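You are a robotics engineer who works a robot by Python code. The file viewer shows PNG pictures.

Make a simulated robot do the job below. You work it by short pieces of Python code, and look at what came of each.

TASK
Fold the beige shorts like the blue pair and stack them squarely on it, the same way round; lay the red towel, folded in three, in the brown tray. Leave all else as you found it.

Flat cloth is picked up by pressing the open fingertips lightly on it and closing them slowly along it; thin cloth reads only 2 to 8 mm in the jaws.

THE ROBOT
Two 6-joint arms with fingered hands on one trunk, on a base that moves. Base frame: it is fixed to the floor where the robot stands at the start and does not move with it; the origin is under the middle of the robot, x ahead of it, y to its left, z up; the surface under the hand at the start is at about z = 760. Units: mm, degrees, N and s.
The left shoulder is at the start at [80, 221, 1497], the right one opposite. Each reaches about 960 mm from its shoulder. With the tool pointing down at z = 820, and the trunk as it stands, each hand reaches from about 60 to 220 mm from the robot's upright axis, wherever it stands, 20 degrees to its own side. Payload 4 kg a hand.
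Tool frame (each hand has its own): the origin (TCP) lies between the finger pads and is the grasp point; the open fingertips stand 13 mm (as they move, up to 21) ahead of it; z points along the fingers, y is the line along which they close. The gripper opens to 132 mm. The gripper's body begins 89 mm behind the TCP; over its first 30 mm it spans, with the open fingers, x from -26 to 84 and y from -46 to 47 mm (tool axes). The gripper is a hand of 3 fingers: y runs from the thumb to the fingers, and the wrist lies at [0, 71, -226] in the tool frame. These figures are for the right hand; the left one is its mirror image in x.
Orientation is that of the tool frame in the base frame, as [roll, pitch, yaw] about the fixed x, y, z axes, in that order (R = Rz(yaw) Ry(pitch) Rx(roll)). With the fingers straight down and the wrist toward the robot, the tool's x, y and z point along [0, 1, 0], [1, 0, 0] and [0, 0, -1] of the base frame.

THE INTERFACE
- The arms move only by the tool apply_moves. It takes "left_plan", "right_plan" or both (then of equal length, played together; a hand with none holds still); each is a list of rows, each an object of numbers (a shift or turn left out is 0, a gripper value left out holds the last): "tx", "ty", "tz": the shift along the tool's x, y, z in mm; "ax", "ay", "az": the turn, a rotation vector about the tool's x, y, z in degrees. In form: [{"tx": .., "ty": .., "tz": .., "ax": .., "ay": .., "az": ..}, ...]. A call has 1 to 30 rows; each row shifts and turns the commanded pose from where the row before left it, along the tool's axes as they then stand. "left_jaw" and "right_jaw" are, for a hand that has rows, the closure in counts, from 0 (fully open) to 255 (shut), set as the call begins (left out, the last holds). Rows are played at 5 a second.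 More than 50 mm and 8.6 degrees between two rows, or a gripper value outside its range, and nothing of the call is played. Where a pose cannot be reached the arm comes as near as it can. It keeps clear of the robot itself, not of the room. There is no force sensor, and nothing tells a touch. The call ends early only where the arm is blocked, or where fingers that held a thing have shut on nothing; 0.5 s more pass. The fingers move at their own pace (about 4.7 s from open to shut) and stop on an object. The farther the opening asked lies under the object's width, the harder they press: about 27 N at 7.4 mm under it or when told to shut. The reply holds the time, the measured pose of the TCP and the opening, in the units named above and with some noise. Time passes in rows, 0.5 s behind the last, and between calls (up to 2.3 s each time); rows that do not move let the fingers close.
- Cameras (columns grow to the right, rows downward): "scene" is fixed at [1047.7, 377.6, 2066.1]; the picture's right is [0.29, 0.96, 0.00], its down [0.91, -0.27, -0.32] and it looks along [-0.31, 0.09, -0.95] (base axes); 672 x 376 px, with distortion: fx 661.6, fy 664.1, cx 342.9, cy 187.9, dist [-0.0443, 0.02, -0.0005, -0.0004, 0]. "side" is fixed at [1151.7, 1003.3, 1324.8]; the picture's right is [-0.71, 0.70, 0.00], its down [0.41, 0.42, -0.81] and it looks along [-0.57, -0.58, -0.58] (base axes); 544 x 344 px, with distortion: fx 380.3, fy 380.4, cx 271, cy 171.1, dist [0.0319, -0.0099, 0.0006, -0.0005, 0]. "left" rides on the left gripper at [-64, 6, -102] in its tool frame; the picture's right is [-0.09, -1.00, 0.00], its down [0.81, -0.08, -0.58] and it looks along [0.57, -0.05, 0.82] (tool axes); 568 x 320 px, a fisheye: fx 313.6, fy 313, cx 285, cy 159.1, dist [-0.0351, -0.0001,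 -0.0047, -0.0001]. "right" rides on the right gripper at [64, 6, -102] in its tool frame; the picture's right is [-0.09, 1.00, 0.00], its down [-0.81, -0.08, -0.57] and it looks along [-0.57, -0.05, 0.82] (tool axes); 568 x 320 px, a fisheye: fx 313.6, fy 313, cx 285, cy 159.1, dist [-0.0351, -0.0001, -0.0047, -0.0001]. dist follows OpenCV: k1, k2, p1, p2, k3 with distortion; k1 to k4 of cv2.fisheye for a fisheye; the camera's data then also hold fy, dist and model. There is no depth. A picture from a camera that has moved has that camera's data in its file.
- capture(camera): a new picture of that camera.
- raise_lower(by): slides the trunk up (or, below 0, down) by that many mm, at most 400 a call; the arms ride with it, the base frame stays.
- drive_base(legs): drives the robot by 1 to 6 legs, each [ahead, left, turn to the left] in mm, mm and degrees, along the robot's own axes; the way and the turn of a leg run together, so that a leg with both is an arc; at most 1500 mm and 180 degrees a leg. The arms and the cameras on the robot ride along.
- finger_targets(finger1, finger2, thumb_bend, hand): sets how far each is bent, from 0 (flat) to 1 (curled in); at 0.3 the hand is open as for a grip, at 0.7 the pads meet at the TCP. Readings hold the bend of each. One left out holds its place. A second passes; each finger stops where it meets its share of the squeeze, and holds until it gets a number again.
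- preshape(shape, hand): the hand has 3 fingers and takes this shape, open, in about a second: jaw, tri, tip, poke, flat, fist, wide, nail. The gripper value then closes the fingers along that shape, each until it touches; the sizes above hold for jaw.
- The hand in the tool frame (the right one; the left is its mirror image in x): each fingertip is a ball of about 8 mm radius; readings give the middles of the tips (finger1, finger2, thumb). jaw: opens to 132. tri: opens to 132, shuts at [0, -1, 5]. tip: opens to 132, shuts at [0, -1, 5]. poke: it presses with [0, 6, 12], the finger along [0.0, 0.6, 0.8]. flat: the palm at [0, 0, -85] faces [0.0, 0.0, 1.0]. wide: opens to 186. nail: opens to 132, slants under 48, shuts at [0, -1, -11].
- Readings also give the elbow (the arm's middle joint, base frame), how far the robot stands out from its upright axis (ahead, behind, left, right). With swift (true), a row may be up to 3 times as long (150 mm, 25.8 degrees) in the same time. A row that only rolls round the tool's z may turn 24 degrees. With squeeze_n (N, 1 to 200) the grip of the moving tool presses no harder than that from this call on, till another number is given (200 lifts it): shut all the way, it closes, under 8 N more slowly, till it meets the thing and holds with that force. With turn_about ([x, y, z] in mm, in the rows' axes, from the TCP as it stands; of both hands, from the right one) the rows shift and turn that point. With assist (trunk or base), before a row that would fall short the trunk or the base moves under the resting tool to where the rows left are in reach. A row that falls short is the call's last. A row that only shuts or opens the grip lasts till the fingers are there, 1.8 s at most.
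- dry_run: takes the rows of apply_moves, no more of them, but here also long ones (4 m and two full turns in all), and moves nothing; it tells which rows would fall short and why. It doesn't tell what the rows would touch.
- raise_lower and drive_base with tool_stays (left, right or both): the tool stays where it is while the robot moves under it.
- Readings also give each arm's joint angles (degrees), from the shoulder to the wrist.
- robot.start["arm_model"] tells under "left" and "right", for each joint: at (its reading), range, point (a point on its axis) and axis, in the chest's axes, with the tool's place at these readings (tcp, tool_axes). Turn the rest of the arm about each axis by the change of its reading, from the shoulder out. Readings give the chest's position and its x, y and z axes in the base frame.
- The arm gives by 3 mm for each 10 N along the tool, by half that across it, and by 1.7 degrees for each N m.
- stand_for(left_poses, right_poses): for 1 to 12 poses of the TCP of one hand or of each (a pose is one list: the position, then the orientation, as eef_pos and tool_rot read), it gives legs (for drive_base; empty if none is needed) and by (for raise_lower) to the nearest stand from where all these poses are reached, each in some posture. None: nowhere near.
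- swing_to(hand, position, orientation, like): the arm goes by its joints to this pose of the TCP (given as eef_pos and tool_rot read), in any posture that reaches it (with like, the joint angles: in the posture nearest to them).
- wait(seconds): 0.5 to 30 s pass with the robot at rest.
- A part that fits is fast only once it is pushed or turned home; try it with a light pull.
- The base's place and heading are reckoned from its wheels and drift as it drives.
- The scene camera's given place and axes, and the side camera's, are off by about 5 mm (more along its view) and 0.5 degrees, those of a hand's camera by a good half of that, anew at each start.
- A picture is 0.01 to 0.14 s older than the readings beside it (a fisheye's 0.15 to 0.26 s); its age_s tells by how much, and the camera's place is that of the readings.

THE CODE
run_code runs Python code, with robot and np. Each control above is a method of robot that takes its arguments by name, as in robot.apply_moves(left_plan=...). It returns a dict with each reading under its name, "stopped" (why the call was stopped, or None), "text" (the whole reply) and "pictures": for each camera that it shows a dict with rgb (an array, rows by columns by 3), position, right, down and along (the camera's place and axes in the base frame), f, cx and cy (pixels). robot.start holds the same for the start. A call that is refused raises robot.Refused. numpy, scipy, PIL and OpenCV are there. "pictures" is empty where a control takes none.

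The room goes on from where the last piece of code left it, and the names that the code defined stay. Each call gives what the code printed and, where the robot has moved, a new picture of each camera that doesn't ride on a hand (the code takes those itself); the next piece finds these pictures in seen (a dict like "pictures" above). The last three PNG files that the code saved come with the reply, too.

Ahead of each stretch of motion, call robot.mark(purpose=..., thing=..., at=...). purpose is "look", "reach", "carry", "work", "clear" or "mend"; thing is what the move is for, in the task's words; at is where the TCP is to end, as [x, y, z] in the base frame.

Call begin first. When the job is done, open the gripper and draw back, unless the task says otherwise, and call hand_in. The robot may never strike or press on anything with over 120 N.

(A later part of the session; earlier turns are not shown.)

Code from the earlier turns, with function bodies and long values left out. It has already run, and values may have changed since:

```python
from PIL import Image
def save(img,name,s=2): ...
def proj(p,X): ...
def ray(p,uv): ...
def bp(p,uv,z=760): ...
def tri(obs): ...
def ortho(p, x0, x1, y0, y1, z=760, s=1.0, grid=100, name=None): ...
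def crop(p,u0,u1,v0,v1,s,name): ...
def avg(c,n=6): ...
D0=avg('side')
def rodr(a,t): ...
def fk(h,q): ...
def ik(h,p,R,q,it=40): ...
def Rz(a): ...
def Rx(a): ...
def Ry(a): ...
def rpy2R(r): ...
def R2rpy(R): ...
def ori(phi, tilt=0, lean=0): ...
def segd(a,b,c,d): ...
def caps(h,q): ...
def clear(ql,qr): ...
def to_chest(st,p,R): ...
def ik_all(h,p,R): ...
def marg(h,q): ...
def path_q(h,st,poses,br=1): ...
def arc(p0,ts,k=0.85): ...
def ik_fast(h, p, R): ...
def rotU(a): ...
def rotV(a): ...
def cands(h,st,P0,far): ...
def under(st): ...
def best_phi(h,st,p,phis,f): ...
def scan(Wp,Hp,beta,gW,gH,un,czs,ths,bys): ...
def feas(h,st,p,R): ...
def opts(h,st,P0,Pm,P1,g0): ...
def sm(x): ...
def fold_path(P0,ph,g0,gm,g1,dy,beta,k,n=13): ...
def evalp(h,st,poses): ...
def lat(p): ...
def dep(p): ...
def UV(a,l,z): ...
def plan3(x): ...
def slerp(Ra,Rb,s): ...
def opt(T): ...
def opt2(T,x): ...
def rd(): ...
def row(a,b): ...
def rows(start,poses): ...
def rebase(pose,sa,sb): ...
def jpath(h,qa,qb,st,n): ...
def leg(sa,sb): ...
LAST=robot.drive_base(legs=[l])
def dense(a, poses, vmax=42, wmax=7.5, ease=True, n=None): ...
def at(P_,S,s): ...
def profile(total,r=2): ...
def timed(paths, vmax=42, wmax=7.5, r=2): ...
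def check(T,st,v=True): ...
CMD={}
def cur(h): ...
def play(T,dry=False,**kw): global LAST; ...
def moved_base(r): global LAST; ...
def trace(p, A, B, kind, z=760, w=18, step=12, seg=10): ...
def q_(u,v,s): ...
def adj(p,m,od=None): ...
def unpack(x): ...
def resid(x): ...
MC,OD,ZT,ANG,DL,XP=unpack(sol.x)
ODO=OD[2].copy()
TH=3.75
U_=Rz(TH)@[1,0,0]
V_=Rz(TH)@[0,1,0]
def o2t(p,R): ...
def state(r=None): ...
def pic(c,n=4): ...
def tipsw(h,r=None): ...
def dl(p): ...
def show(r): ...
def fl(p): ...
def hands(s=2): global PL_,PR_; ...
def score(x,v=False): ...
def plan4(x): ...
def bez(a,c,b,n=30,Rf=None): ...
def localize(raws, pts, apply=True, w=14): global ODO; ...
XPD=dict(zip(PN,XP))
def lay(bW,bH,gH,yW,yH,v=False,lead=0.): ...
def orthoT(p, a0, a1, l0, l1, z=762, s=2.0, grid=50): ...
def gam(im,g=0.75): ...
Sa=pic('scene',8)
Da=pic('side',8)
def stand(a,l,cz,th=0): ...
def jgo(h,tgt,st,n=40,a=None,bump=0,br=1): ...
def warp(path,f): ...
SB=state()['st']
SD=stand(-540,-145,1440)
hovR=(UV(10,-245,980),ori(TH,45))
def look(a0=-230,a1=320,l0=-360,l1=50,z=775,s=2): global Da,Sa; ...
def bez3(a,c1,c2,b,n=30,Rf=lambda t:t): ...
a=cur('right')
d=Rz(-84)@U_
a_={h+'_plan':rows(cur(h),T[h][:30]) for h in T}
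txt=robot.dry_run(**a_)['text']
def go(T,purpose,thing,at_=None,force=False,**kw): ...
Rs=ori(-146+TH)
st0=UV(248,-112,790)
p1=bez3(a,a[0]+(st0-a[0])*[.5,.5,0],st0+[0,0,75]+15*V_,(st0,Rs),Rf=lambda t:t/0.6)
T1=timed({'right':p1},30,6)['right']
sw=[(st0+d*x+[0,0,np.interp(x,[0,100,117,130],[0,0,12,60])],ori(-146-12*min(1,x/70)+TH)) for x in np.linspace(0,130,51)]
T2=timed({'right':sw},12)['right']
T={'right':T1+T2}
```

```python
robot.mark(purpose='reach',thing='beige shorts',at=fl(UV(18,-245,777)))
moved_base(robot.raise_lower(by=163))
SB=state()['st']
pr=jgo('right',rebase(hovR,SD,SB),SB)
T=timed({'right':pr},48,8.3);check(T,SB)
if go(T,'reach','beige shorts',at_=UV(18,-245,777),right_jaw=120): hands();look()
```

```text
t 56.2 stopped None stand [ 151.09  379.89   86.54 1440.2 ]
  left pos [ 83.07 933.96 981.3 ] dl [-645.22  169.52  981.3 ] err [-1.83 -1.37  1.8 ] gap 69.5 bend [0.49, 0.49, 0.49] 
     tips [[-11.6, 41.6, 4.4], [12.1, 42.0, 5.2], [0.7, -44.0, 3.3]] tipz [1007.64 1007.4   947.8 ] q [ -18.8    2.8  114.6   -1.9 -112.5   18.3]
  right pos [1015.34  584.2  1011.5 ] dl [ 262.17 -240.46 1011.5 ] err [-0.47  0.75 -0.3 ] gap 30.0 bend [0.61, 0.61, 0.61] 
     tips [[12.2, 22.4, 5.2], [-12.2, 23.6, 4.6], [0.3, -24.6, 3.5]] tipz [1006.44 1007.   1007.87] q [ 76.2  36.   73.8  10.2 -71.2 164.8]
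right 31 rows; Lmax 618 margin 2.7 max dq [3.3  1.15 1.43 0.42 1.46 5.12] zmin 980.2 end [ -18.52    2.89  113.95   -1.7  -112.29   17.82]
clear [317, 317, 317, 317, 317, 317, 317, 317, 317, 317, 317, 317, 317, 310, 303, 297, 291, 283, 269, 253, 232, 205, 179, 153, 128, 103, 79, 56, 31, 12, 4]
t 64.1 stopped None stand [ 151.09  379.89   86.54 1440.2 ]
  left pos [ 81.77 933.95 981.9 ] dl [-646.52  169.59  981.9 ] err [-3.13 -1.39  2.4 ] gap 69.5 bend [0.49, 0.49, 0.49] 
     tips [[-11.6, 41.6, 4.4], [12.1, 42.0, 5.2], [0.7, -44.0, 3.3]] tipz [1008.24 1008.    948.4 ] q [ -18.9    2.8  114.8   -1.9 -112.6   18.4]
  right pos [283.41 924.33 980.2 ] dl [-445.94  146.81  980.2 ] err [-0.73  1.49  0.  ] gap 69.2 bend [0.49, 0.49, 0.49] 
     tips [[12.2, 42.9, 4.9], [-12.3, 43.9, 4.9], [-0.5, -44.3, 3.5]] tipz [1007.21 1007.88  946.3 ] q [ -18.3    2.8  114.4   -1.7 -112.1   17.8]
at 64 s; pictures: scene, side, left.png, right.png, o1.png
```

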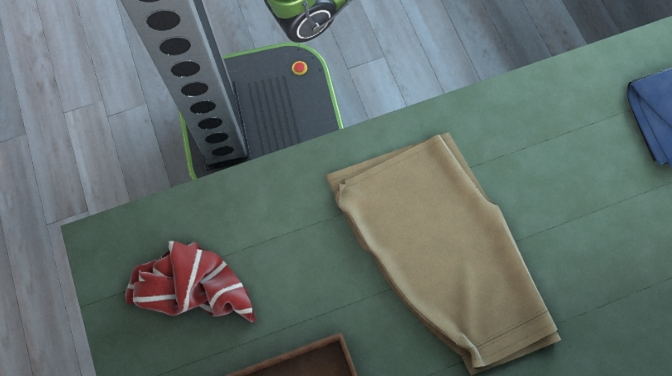

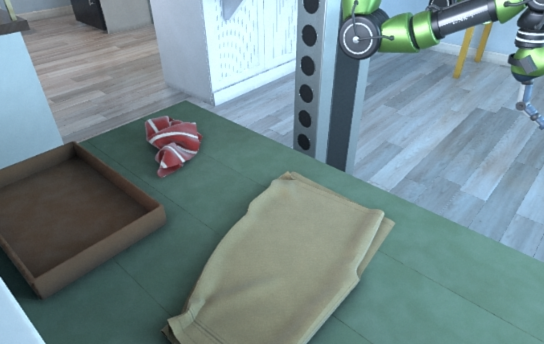

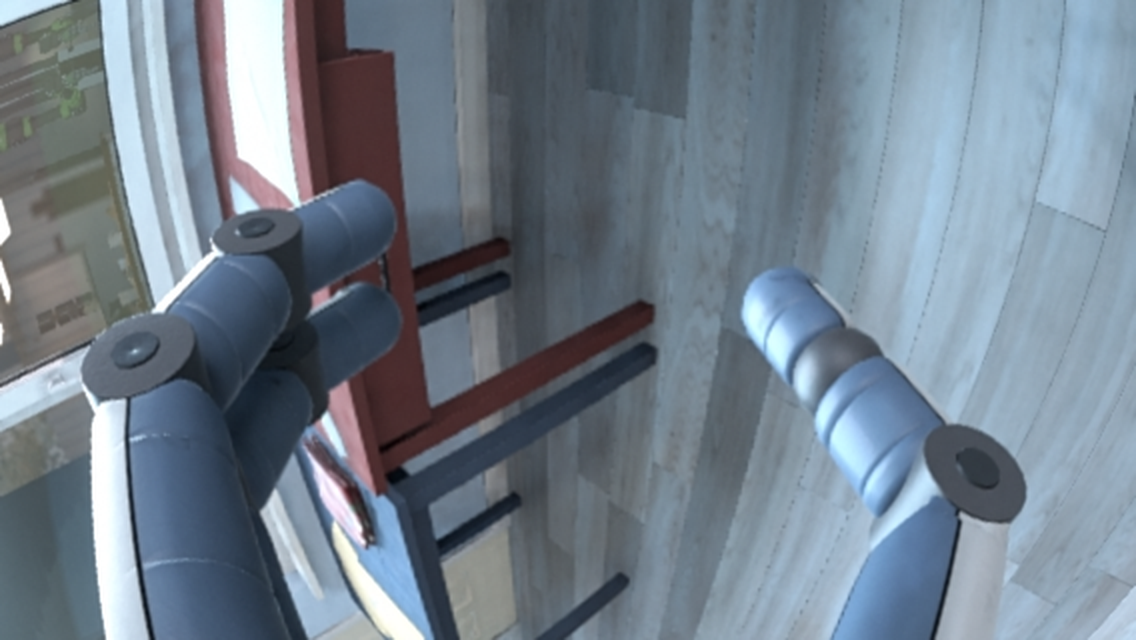

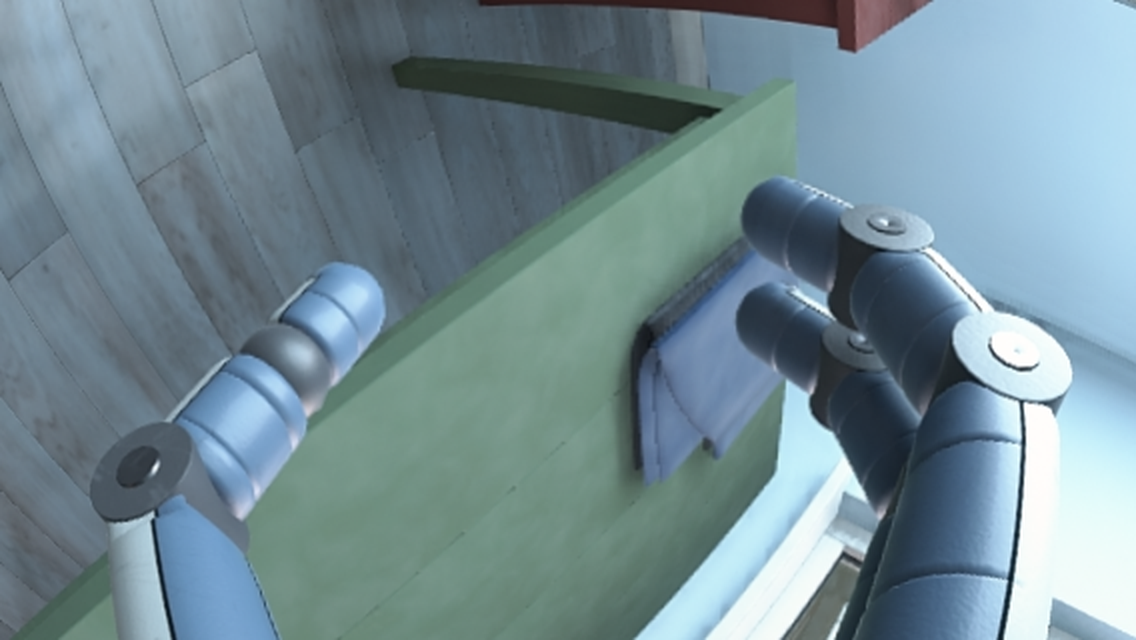

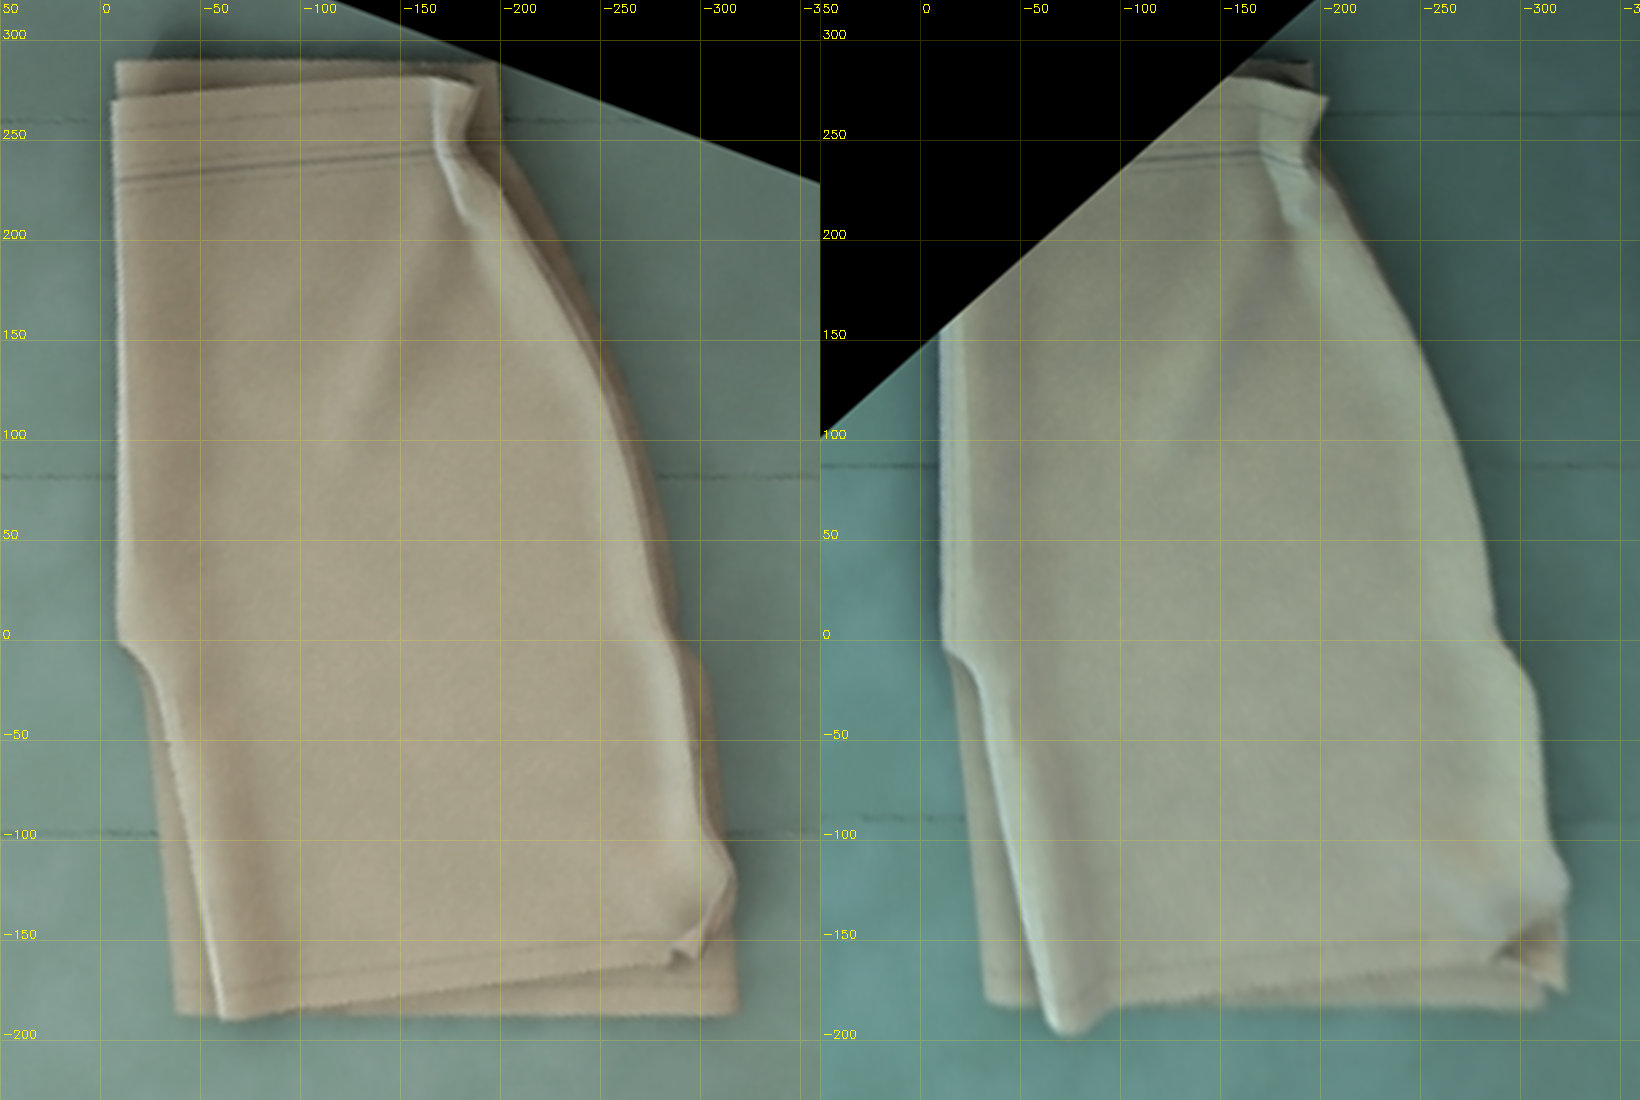

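```python
for nm,uv in (('table foot',(392,70)),('table foot',(398,86)),('table foot',(412,57)),('desk foot',(480,3))):
    X=bp(PR_,q_(*uv,2),0);print(nm,X,dl(X))
for uv in ((655,310),(655,352),(510,245)):
    X=bp(PL_,q_(*uv,2),0);print('far legs',X,dl(X))
for uv in ((857,52),(838,47),(930,2)):
    print(uv,[dl(bp(PR_,q_(*uv,2),z)) for z in (700,730,760)])
for uv in ((385,490),(300,100),(290,0)):
    print(uv,[dl(bp(PL_,q_(*uv,2),z)) for z in (700,730,760)])
print(dl(bp(PR_,q_(795,82,2),762)))
Image.fromarray(gam(np.hstack([orthoT(PR_,-1000,300,0,1400,0,.6,100),orthoT(PL_,-1800,-500,0,1400,0,.6,100)]))).save('o1.png')
crop(PR_,180,500,0,100,5,'c.png')
```

```text
table foot [ 454.36 1412.75    0.  ] [-243.41  623.      0.  ]
table foot [ 489.23 1417.11    0.  ] [-208.34  625.07    0.  ]
table foot [ 444.08 1461.27    0.  ] [-250.5   672.09    0.  ]
desk foot [ 380.26 1643.41    0.  ] [-302.27  858.02    0.  ]
far legs [-633.52 1574.5     0.  ] [-1318.38   855.56     0.  ]
far legs [-746.57 1555.26    0.  ] [-1432.46   843.75     0.  ]
far legs [-668.48 2104.23    0.  ] [-1318.62  1386.44     0.  ]
(857, 52) [array([-205.98, 1057.83,  700.  ]), array([-232.24,  975.76,  730.  ]), array([-258.51,  893.69,  760.  ])]
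(838, 47) [array([-235.87,  971.07,  700.  ]), array([-259.59,  896.36,  730.  ]), array([-283.32,  821.65,  760.  ])]
(930, 2) [array([-206.  , 1594.82,  700.  ]), array([-232.26, 1467.19,  730.  ]), array([-258.52, 1339.55,  760.  ])]
(385, 490) [array([-1530.01,   986.71,   700.  ]), array([-1451.35,   912.03,   730.  ]), array([-1372.68,   837.36,   760.  ])]
(300, 100) [array([-739.41, 1055.05,  700.  ]), array([-726.94,  974.66,  730.  ]), array([-714.48,  894.26,  760.  ])]
(290, 0) [array([-572.55, 1067.43,  700.  ]), array([-574.05,  986.  ,  730.  ]), array([-575.55,  904.57,  760.  ])]
[-276.05  686.58  762.  ]
at 64 s; pictures: o1.png, c.png
```

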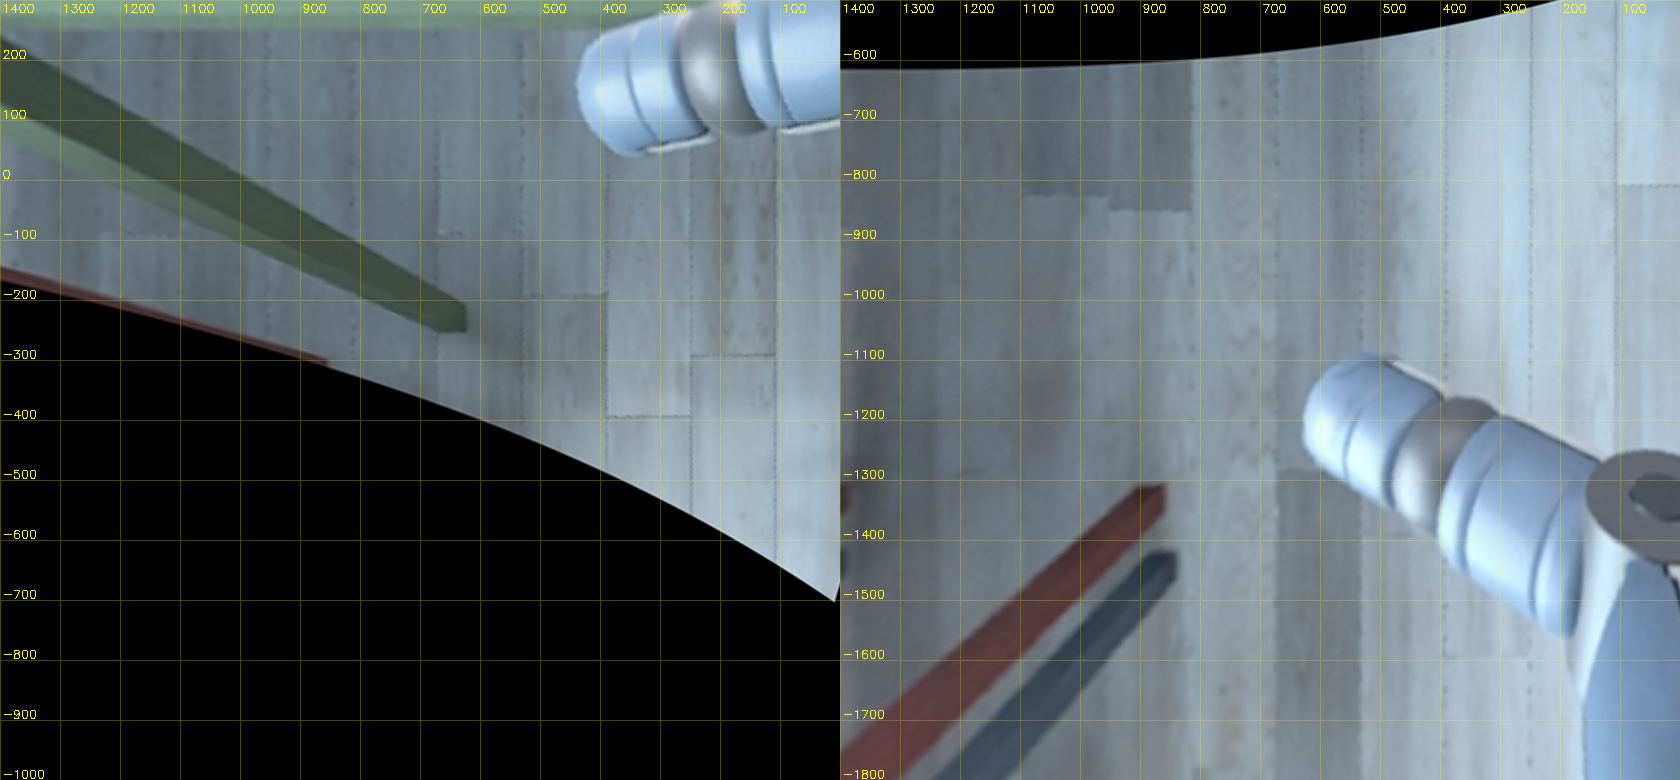

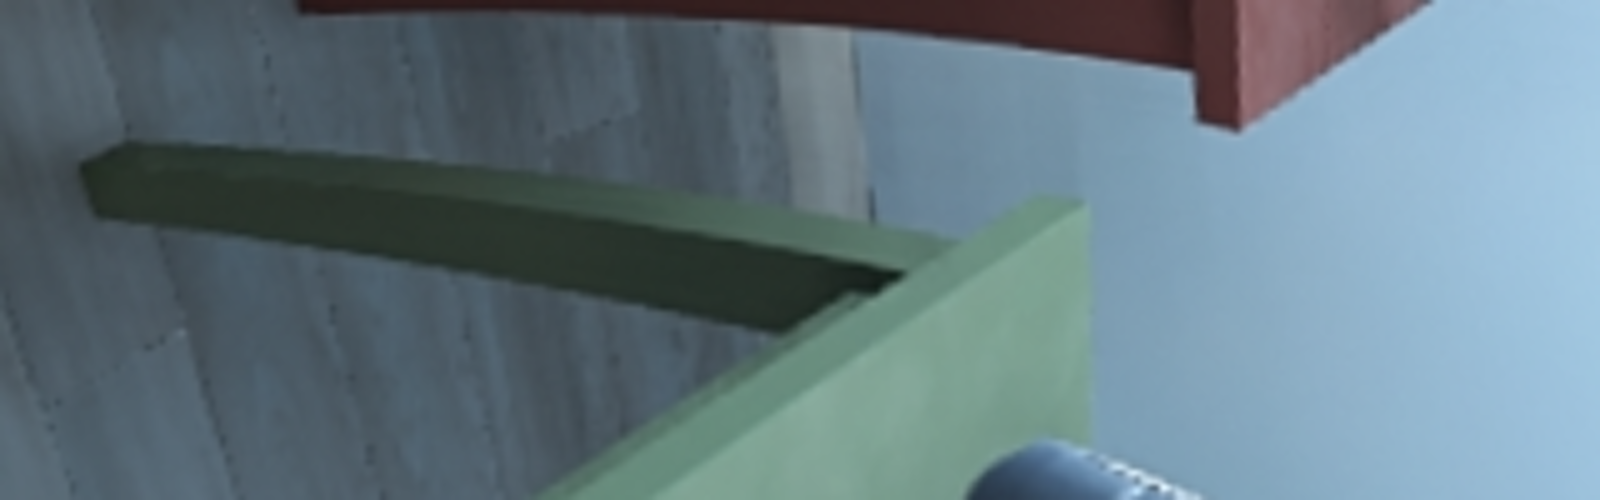

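```python
for a in (-560,-540,-520,-500,-480):
    o=[]
    for cz in (1400,1420,1440,1460,1480,1500):
        s_,L=ik_all('left',*to_chest(stand(a,-148,cz),UV(18,-48,775),ori(TH)))
        o.append((cz,round(L),round(s_[1][4]) if s_ else None))
    print(a,o)
```

```text
-560 [(1400, 706, -113), (1420, 717, -106), (1440, 729, None), (1460, 741, None), (1480, 754, None), (1500, 767, None)]
-540 [(1400, 690, -118), (1420, 701, -113), (1440, 714, -106), (1460, 726, None), (1480, 739, None), (1500, 752, None)]
-520 [(1400, 674, -121), (1420, 686, -116), (1440, 698, -111), (1460, 711, -105), (1480, 724, None), (1500, 738, None)]
-500 [(1400, 658, -123), (1420, 671, -119), (1440, 683, -115), (1460, 696, -110), (1480, 710, -103), (1500, 723, None)]
-480 [(1400, 643, -125), (1420, 655, -121), (1440, 668, -117), (1460, 682, -113), (1480, 695, -108), (1500, 709, -101)]
at 64 s; pictures: none, as the robot has not moved
```

```python
SD=stand(-526,-148,1440)
robot.mark(purpose='reach',thing='beige shorts',at=fl(UV(18,-48,777)))
l=leg(state()['st'],SD);print(l)
moved_base(robot.drive_base(legs=[l]))
La=avg('left');Ra=avg('right')
save(La['rgb'],'left.png',2);save(Ra['rgb'],'right.png',2)
```

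```text
[245.0, 133.3, -82.79]
t 67.9 stopped None stand [ 212.98  622.1     3.94 1440.2 ]
  left pos [758.27 758.71 981.3 ] dl [ 17.07 -49.51 981.3 ] err [-1.77  2.93  2.4 ] gap 69.5 bend [0.49, 0.49, 0.49] 
     tips [[-11.6, 41.6, 4.4], [12.1, 42.0, 5.2], [0.7, -44.0, 3.3]] tipz [1007.58 1007.34  947.86] q [ -19.     2.7  114.8   -2.  -112.7   18.4]
  right pos [774.25 557.8  980.  ] dl [  19.88 -251.03  980.  ] err [ 1.39  0.92 -0.  ] gap 69.2 bend [0.49, 0.49, 0.49] 
     tips [[12.2, 42.9, 4.9], [-12.3, 43.9, 4.9], [-0.5, -44.3, 3.5]] tipz [1006.95 1007.62  946.15] q [ -18.3    2.8  114.6   -1.7 -112.2   17.9]
at 68 s; pictures: scene, side, left.png, right.png
```

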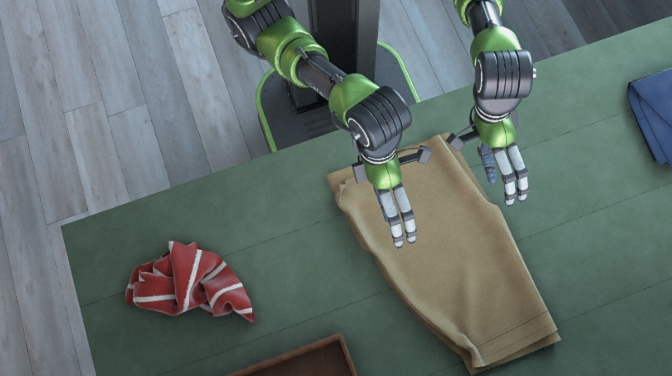

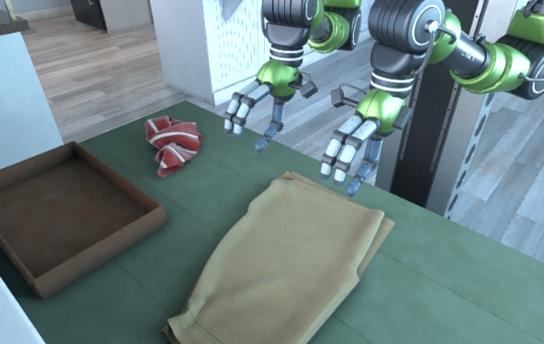

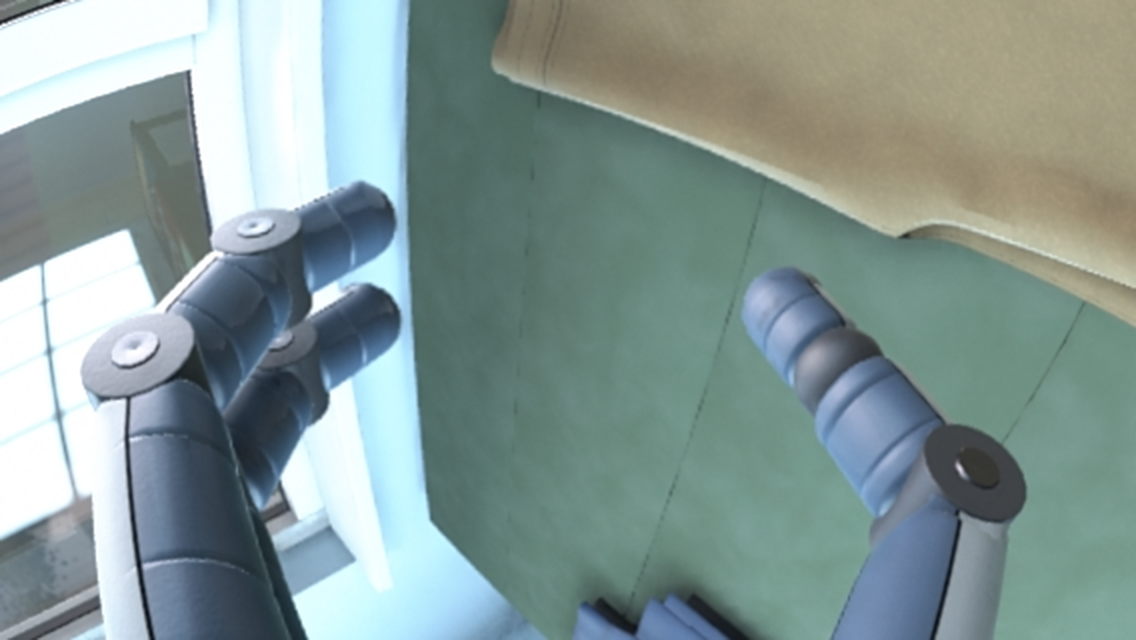

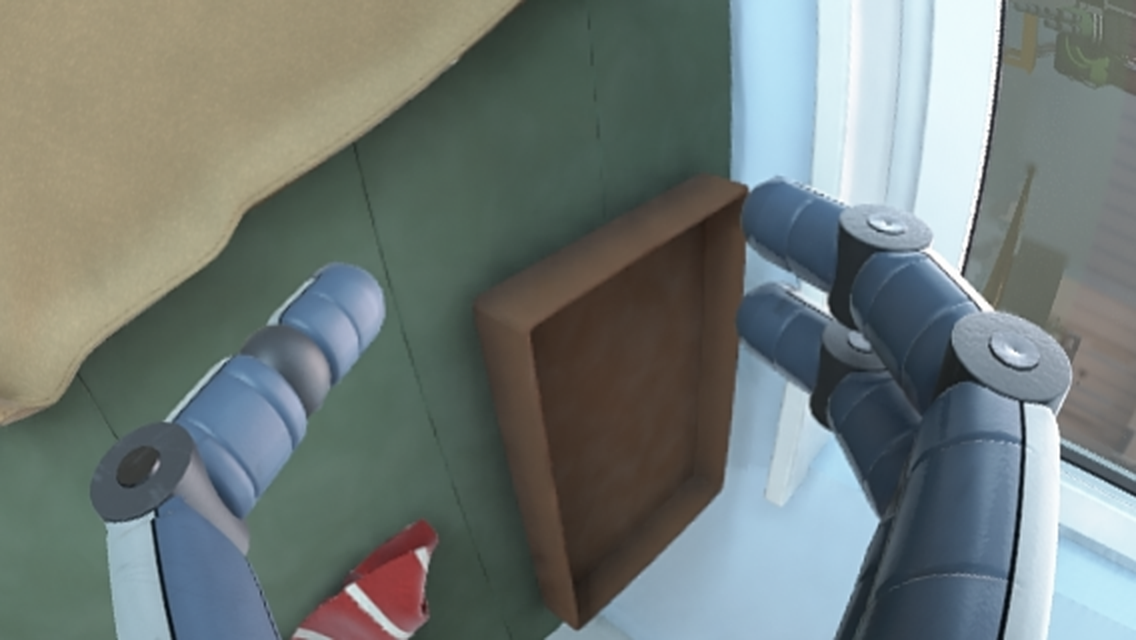

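```python
localize([('left',La),('right',Ra)],[(1,q_(518,333,2),XPD['TR']),(1,q_(424,521,2),XPD['TT']),(0,q_(668,595,2),XPD['B1'])][:2])
show(LAST)
PL_=adj(La,MC['left'],ODO);PR_=adj(Ra,MC['right'],ODO);PLD,PRD=PL_,PR_
Image.fromarray(np.hstack([orthoT(PL_,-150,320,-160,80,778,1.8),orthoT(PR_,-150,320,-400,-150,778,1.8),gam(orthoT(Sa,-150,320,-330,30,778,1.8))])).save('o1.png')
D0a=adj(D0,MC['side'])
for nm,ob in (('tray far-left top',[(PR_,q_(745,186,2)),(D0a,q_(103,850,3))]),('tray near-right top',[(PR_,q_(577,630,2)),(D0a,q_(218,424,3))]),('tray near-left bottom',[(PR_,q_(475,303,2)),(D0a,q_(498,668,3))]),('tray inner near-right floor',[(PR_,q_(575,578,2)),(D0a,q_(224,472,3))])):
    X,e=tri(ob);print(nm,dl(X),e)
for z in (814,): print('far-right top',dl(bp(PR_,q_(723,487,2),z)))
print('far-right floor',dl(bp(PR_,q_(697,475,2),768)),'far-left floor',dl(bp(PR_,q_(706,222,2),768)))
print('table far',dl(bp(PR_,q_(731,100,2),762)),dl(bp(PL_,q_(430,518,2),762)))
for uv in ((375,590),(392,590)):
    d=ray(PL_,q_(*uv,2))[0]
    for w in (400,430,460): t=(w-dep(PL_['position']))/(d@U_);print(uv,dl(PL_['position']+t*d))
```

```text
odo [-3.78 -0.76  0.74] -> [-5.83 -6.61  1.1 ] n [(0, 1, 8), (0, 2, 31), (0, 3, 16), (1, 2, 30), (1, 3, 8)] rms 0.9248347470871919 pt res [ 4.29 -1.18  4.33  2.68]
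t 67.9 stopped None stand [ 212.34  617.19    4.3  1440.2 ]
  left pos [756.75 757.25 981.3 ] dl [ 15.46 -50.87 981.3 ] err [-1.79  2.92  2.4 ] gap 69.5 bend [0.49, 0.49, 0.49] 
     tips [[-11.6, 41.6, 4.4], [12.1, 42.0, 5.2], [0.7, -44.0, 3.3]] tipz [1007.58 1007.34  947.86] q [ -19.     2.7  114.8   -2.  -112.7   18.4]
  right pos [774.01 556.44 980.  ] dl [  19.54 -252.38  980.  ] err [ 1.38  0.92 -0.  ] gap 69.2 bend [0.49, 0.49, 0.49] 
     tips [[12.2, 42.9, 4.9], [-12.3, 43.9, 4.9], [-0.5, -44.3, 3.5]] tipz [1006.95 1007.62  946.15] q [ -18.3    2.8  114.6   -1.7 -112.2   17.9]
tray far-left top [ 386.21 -401.17  808.65] [1.7, 1.7]
tray near-right top [ 135.68 -798.05  810.79] [2.5, 2.5]
tray near-left bottom [ 133.04 -404.26  764.51] [1.1, 1.1]
tray inner near-right floor [ 160.57 -743.35  792.55] [6.2, 6.2]
far-right top [ 384.3  -782.08  814.  ]
far-right floor [ 394.57 -801.63  768.  ] far-left floor [ 385.71 -446.38  768.  ]
table far [ 435.69 -341.94  762.  ] [432.77 674.29 762.  ]
(375, 590) [400.   718.26 894.63]
(375, 590) [430.   773.91 883.76]
(375, 590) [460.   829.57 872.89]
(392, 590) [400.   746.85 867.2 ]
(392, 590) [430.   804.42 854.5 ]
(392, 590) [460.   861.98 841.8 ]
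at 68 s; pictures: o1.png
```

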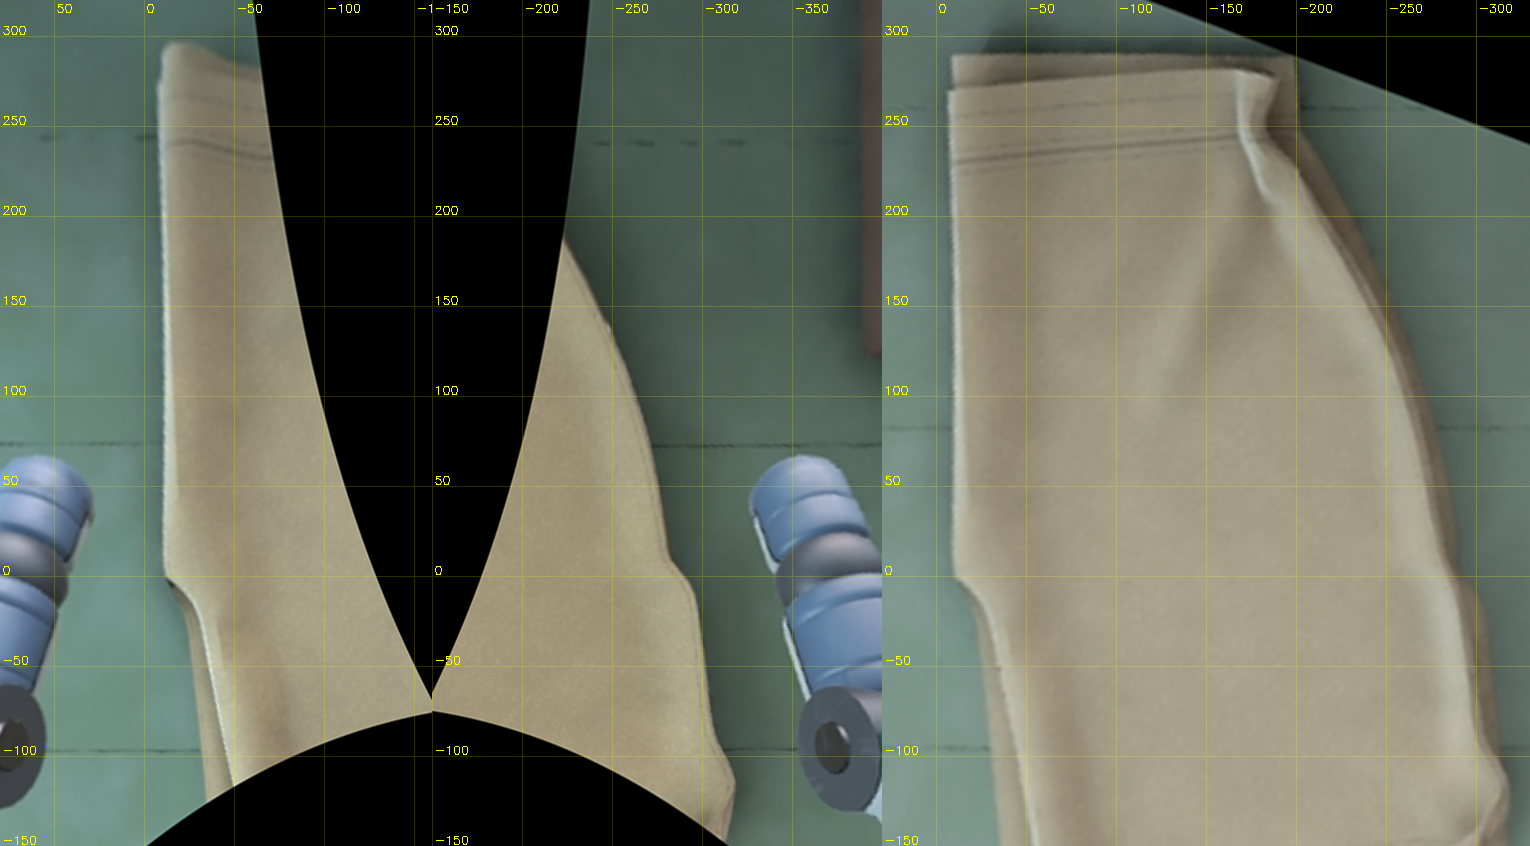

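```python
CMD.clear();SD=state()['st']
GL=UV(18,-48,774.5);GR=UV(18,-248,774.5)
paths={}
for h,G in (('left',GL),('right',GR)):
    a=cur(h);o=[]
    for t in np.linspace(0,1,41):
        z=a[0][2]+(G[2]-a[0][2])*t
        f=np.interp(z,[778,790,830,900,980],[1,0.93,0.70,0.36,0]);fx=min(1,t/0.7)
        p=a[0]+(G-a[0])*fx;p[2]=z;o.append((p,slerp(a[1],ori(TH),f)))
    o[0]=a;paths[h]=o
T=timed(paths,26,6,r=3);check(T,SD)
if go(T,'reach','beige shorts'): hands();look()
```

```text
left 12 rows; Lmax 712 margin -1.7 max dq [ 0.84  4.99 11.7   1.47  3.2   1.04] zmin 774.5 end [ -12.38   37.23   30.05    7.99 -106.71   11.37]
right 12 rows; Lmax 711 margin -1.7 max dq [ 0.64  4.91 11.56  1.48  3.01  0.98] zmin 774.5 end [ -12.6    36.52   31.44    8.8  -107.23   12.78]
clear [5, 5, 5, 5, 5, 5, 4, 4, 5, 5, 5, 5]
NOT PLAYED left hand would fall short: row 5, 6, 8 (row 5: joint 5 at its end (1 is at the shoulder); short by 10.0 mm and 3.0 degrees; another posture of the arm reaches the last pose; with assist the robot looks for a place from which the rows are in reach)
right hand would fall short: row 5, 6, 9 (row 5: joint 5 at its end (1 is at the shoulder); short by 10.0 mm and 3.0 degrees; another posture of the arm reaches the last pose; with assist the robot looks for a place from which the rows are in reach)
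left fingertips at the last pose, as now bent (base frame): [[805.0, 743.0, 770.0], [804.0, 767.0, 770.0], [718.0, 751.0, 771.0]]
right fingertips at the last pose, as now bent (base frame): [[814.0, 568.0, 770.0], [816.0, 544.0, 770.0], [728.0, 552.0, 771.0]]
at 68 s; pictures: scene, side
```

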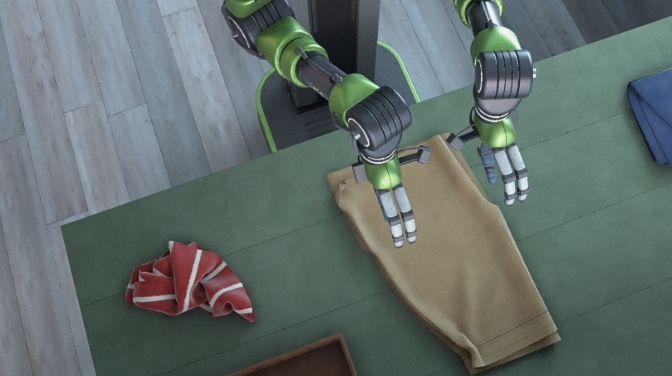

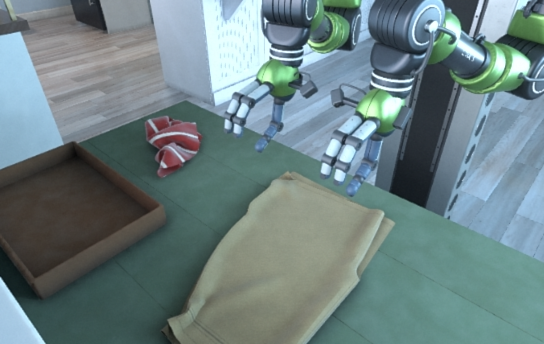

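```python
def mintilt(h,st,p,lim=-111.5,phi=0):
    for t in np.arange(0,90,0.5):
        s_,L=ik_all(h,*to_chest(st,p,ori(TH+phi,t)))
        if s_ and s_[1][4]>lim: return t
zs=np.array([775,780,785,790,800,815,830,860,900,940,980,1020,1060,1100]);mt=np.array([mintilt('left',SD,UV(18,-48,z)) for z in zs]);print(mt)
for h,G in (('left',GL),('right',GR)):
    a=cur(h);o=[]
    for t in np.linspace(0,1,61):
        z=a[0][2]+(G[2]-a[0][2])*t
        f=1-min(45,np.interp(z,zs,mt))/45;fx=min(1,t/0.7)
        p=a[0]+(G-a[0])*fx;p[2]=z;o.append((p,slerp(a[1],ori(TH),f)))
    o[0]=a;paths[h]=o
T=timed(paths,24,5,r=3);check(T,SD)
if go(T,'reach','beige shorts'): hands();look()
```

```text
[ 0.   0.   0.   7.5 12.  17.  20.5 27.  33.5 40.  45.5 51.  56.5 62. ]
left 14 rows; Lmax 712 margin 3.4 max dq [0.7  4.91 9.72 1.18 2.18 0.81] zmin 774.5 end [ -12.38   37.23   30.05    7.99 -106.71   11.37]
right 14 rows; Lmax 711 margin 3.3 max dq [0.61 4.92 9.71 1.19 2.03 0.73] zmin 774.5 end [ -12.6    36.52   31.44    8.8  -107.23   12.78]
clear [5, 5, 5, 5, 5, 5, 4, 4, 4, 5, 5, 5, 5, 5]
t 71.3 stopped None stand [ 212.04  616.98    4.3  1440.4 ]
  left pos [758.99 760.59 777.7 ] dl [ 17.91 -47.68 777.7 ] err [-0.11  0.31  3.2 ] gap 69.2 bend [0.49, 0.49, 0.49] 
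     tips [[-11.6, 41.6, 4.4], [12.5, 42.9, 4.9], [0.7, -44.0, 3.3]] tipz [773.59 773.1  774.09] q [ -12.5   34.    37.3    7.9 -110.    11.9]
  right pos [772.21 561.71 777.5 ] dl [  18.09 -247.    777.5 ] err [0.02 1.   3.  ] gap 69.0 bend [0.49, 0.49, 0.49] 
     tips [[12.2, 42.9, 4.9], [-11.6, 42.4, 4.6], [0.1, -42.9, 3.9]] tipz [772.7  772.95 773.53] q [ -12.8   34.    37.2    9.  -109.9   13.2]
at 71 s; pictures: scene, side, left.png, right.png, o1.png
```

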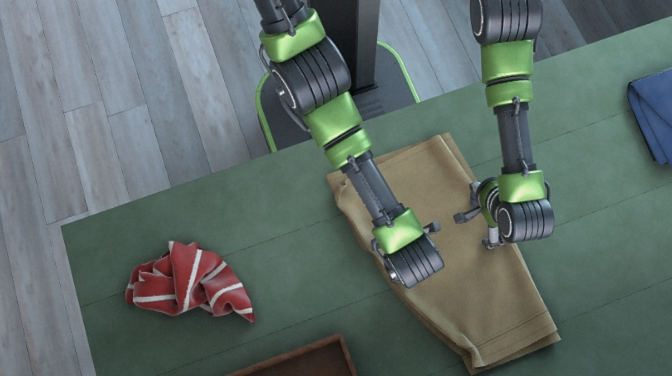

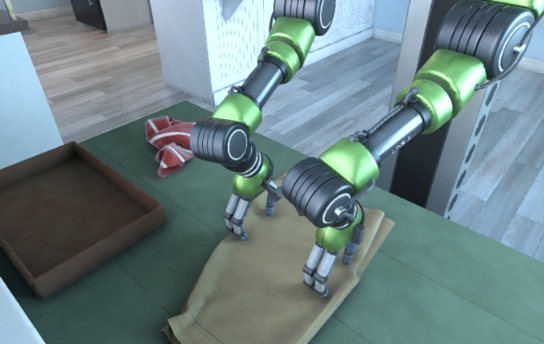

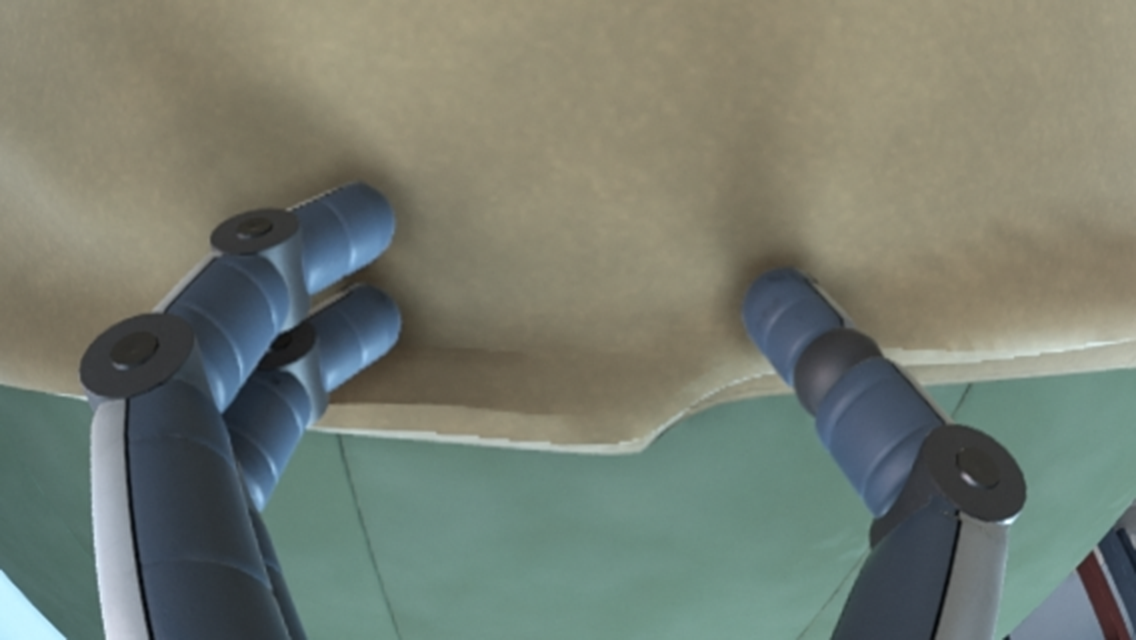

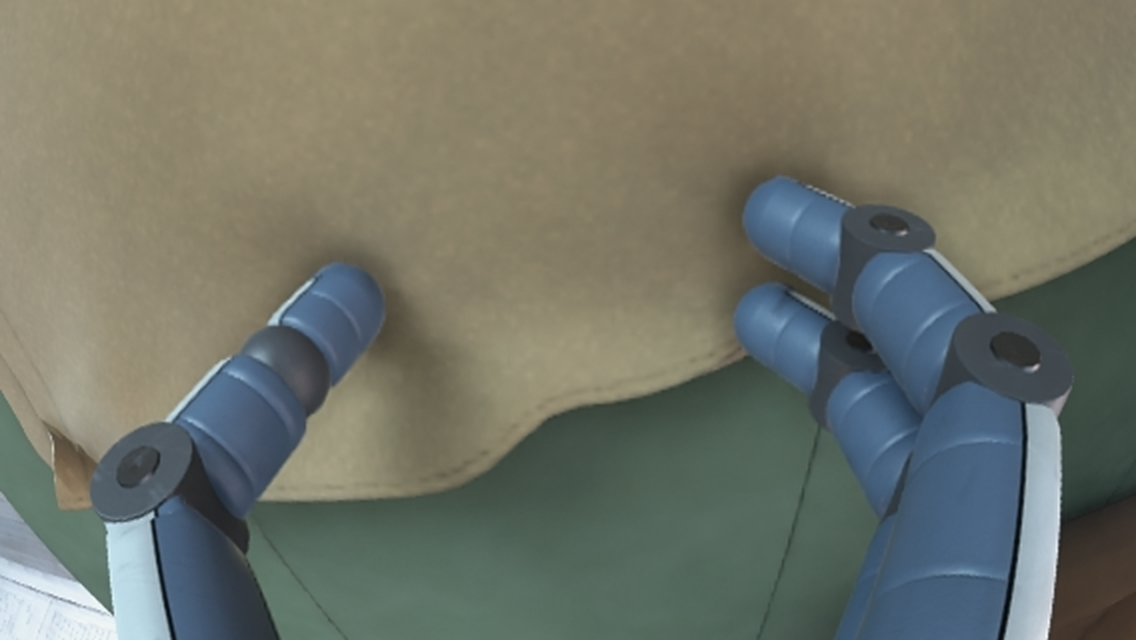

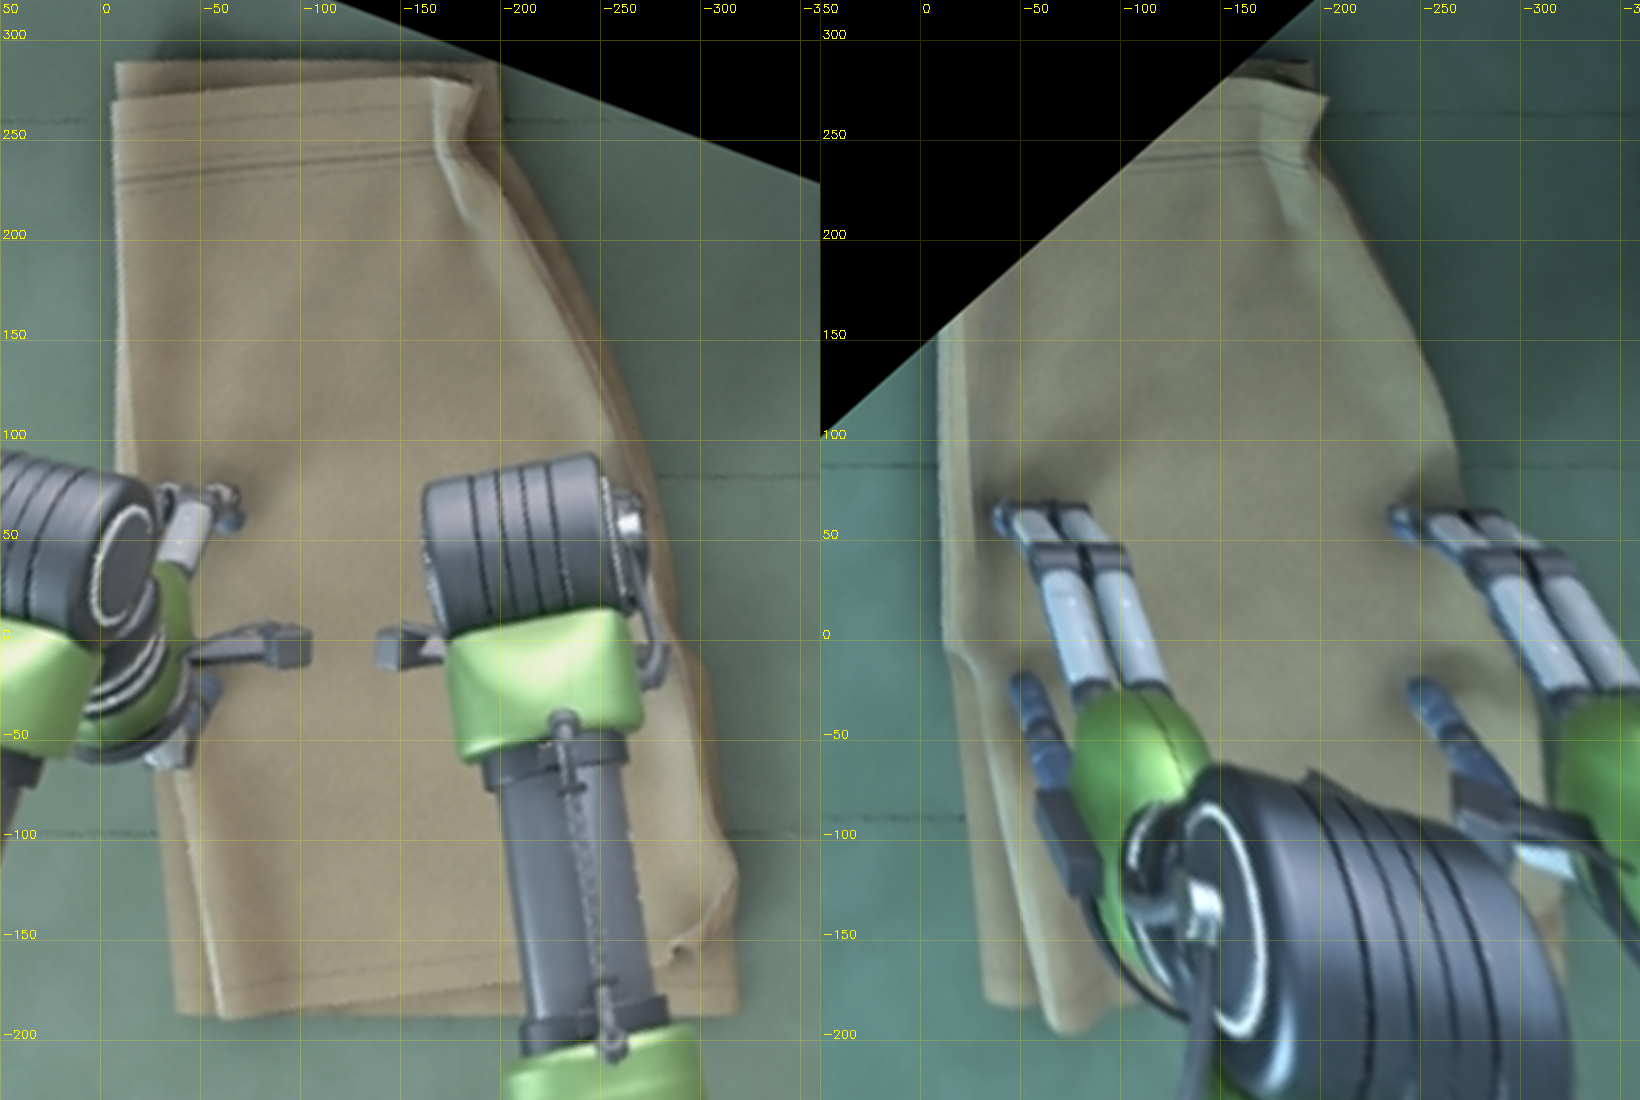

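```python
T={h:[(cur(h)[0]-[0,0,0.6*min(1,i/4)],cur(h)[1]) for i in range(1,15)] for h in ('left','right')}
robot.mark(purpose='reach',thing='beige shorts',at=fl(GL))
play(T,left_jaw=255,right_jaw=255);hands();look()
```

```text
t 78.1 stopped None stand [ 212.04  616.98    4.3  1440.3 ]
  left pos [759.4 760.2 776.9] dl [ 18.29 -48.1  776.9 ] err [ 0.3  -0.08  3.  ] gap 10.2 bend [0.7, 0.7, 0.67] 
     tips [[-11.0, 10.8, 4.7], [13.1, 8.6, 4.5], [0.4, -10.2, 2.4]] tipz [772.28 772.46 774.43] q [ -12.6   34.2   36.8    7.9 -109.8   11.9]
  right pos [772.89 562.32 777.7 ] dl [  18.82 -246.44  777.7 ] err [0.71 1.61 3.8 ] gap 13.2 bend [0.71, 0.7, 0.65] 
     tips [[12.9, 7.2, 4.5], [-12.5, 8.2, 3.7], [-0.3, -13.2, 1.0]] tipz [773.26 773.97 776.68] q [ -12.8   34.1   37.     9.1 -109.9   13.2]
at 78 s; pictures: scene, side, left.png, right.png, o1.png
```

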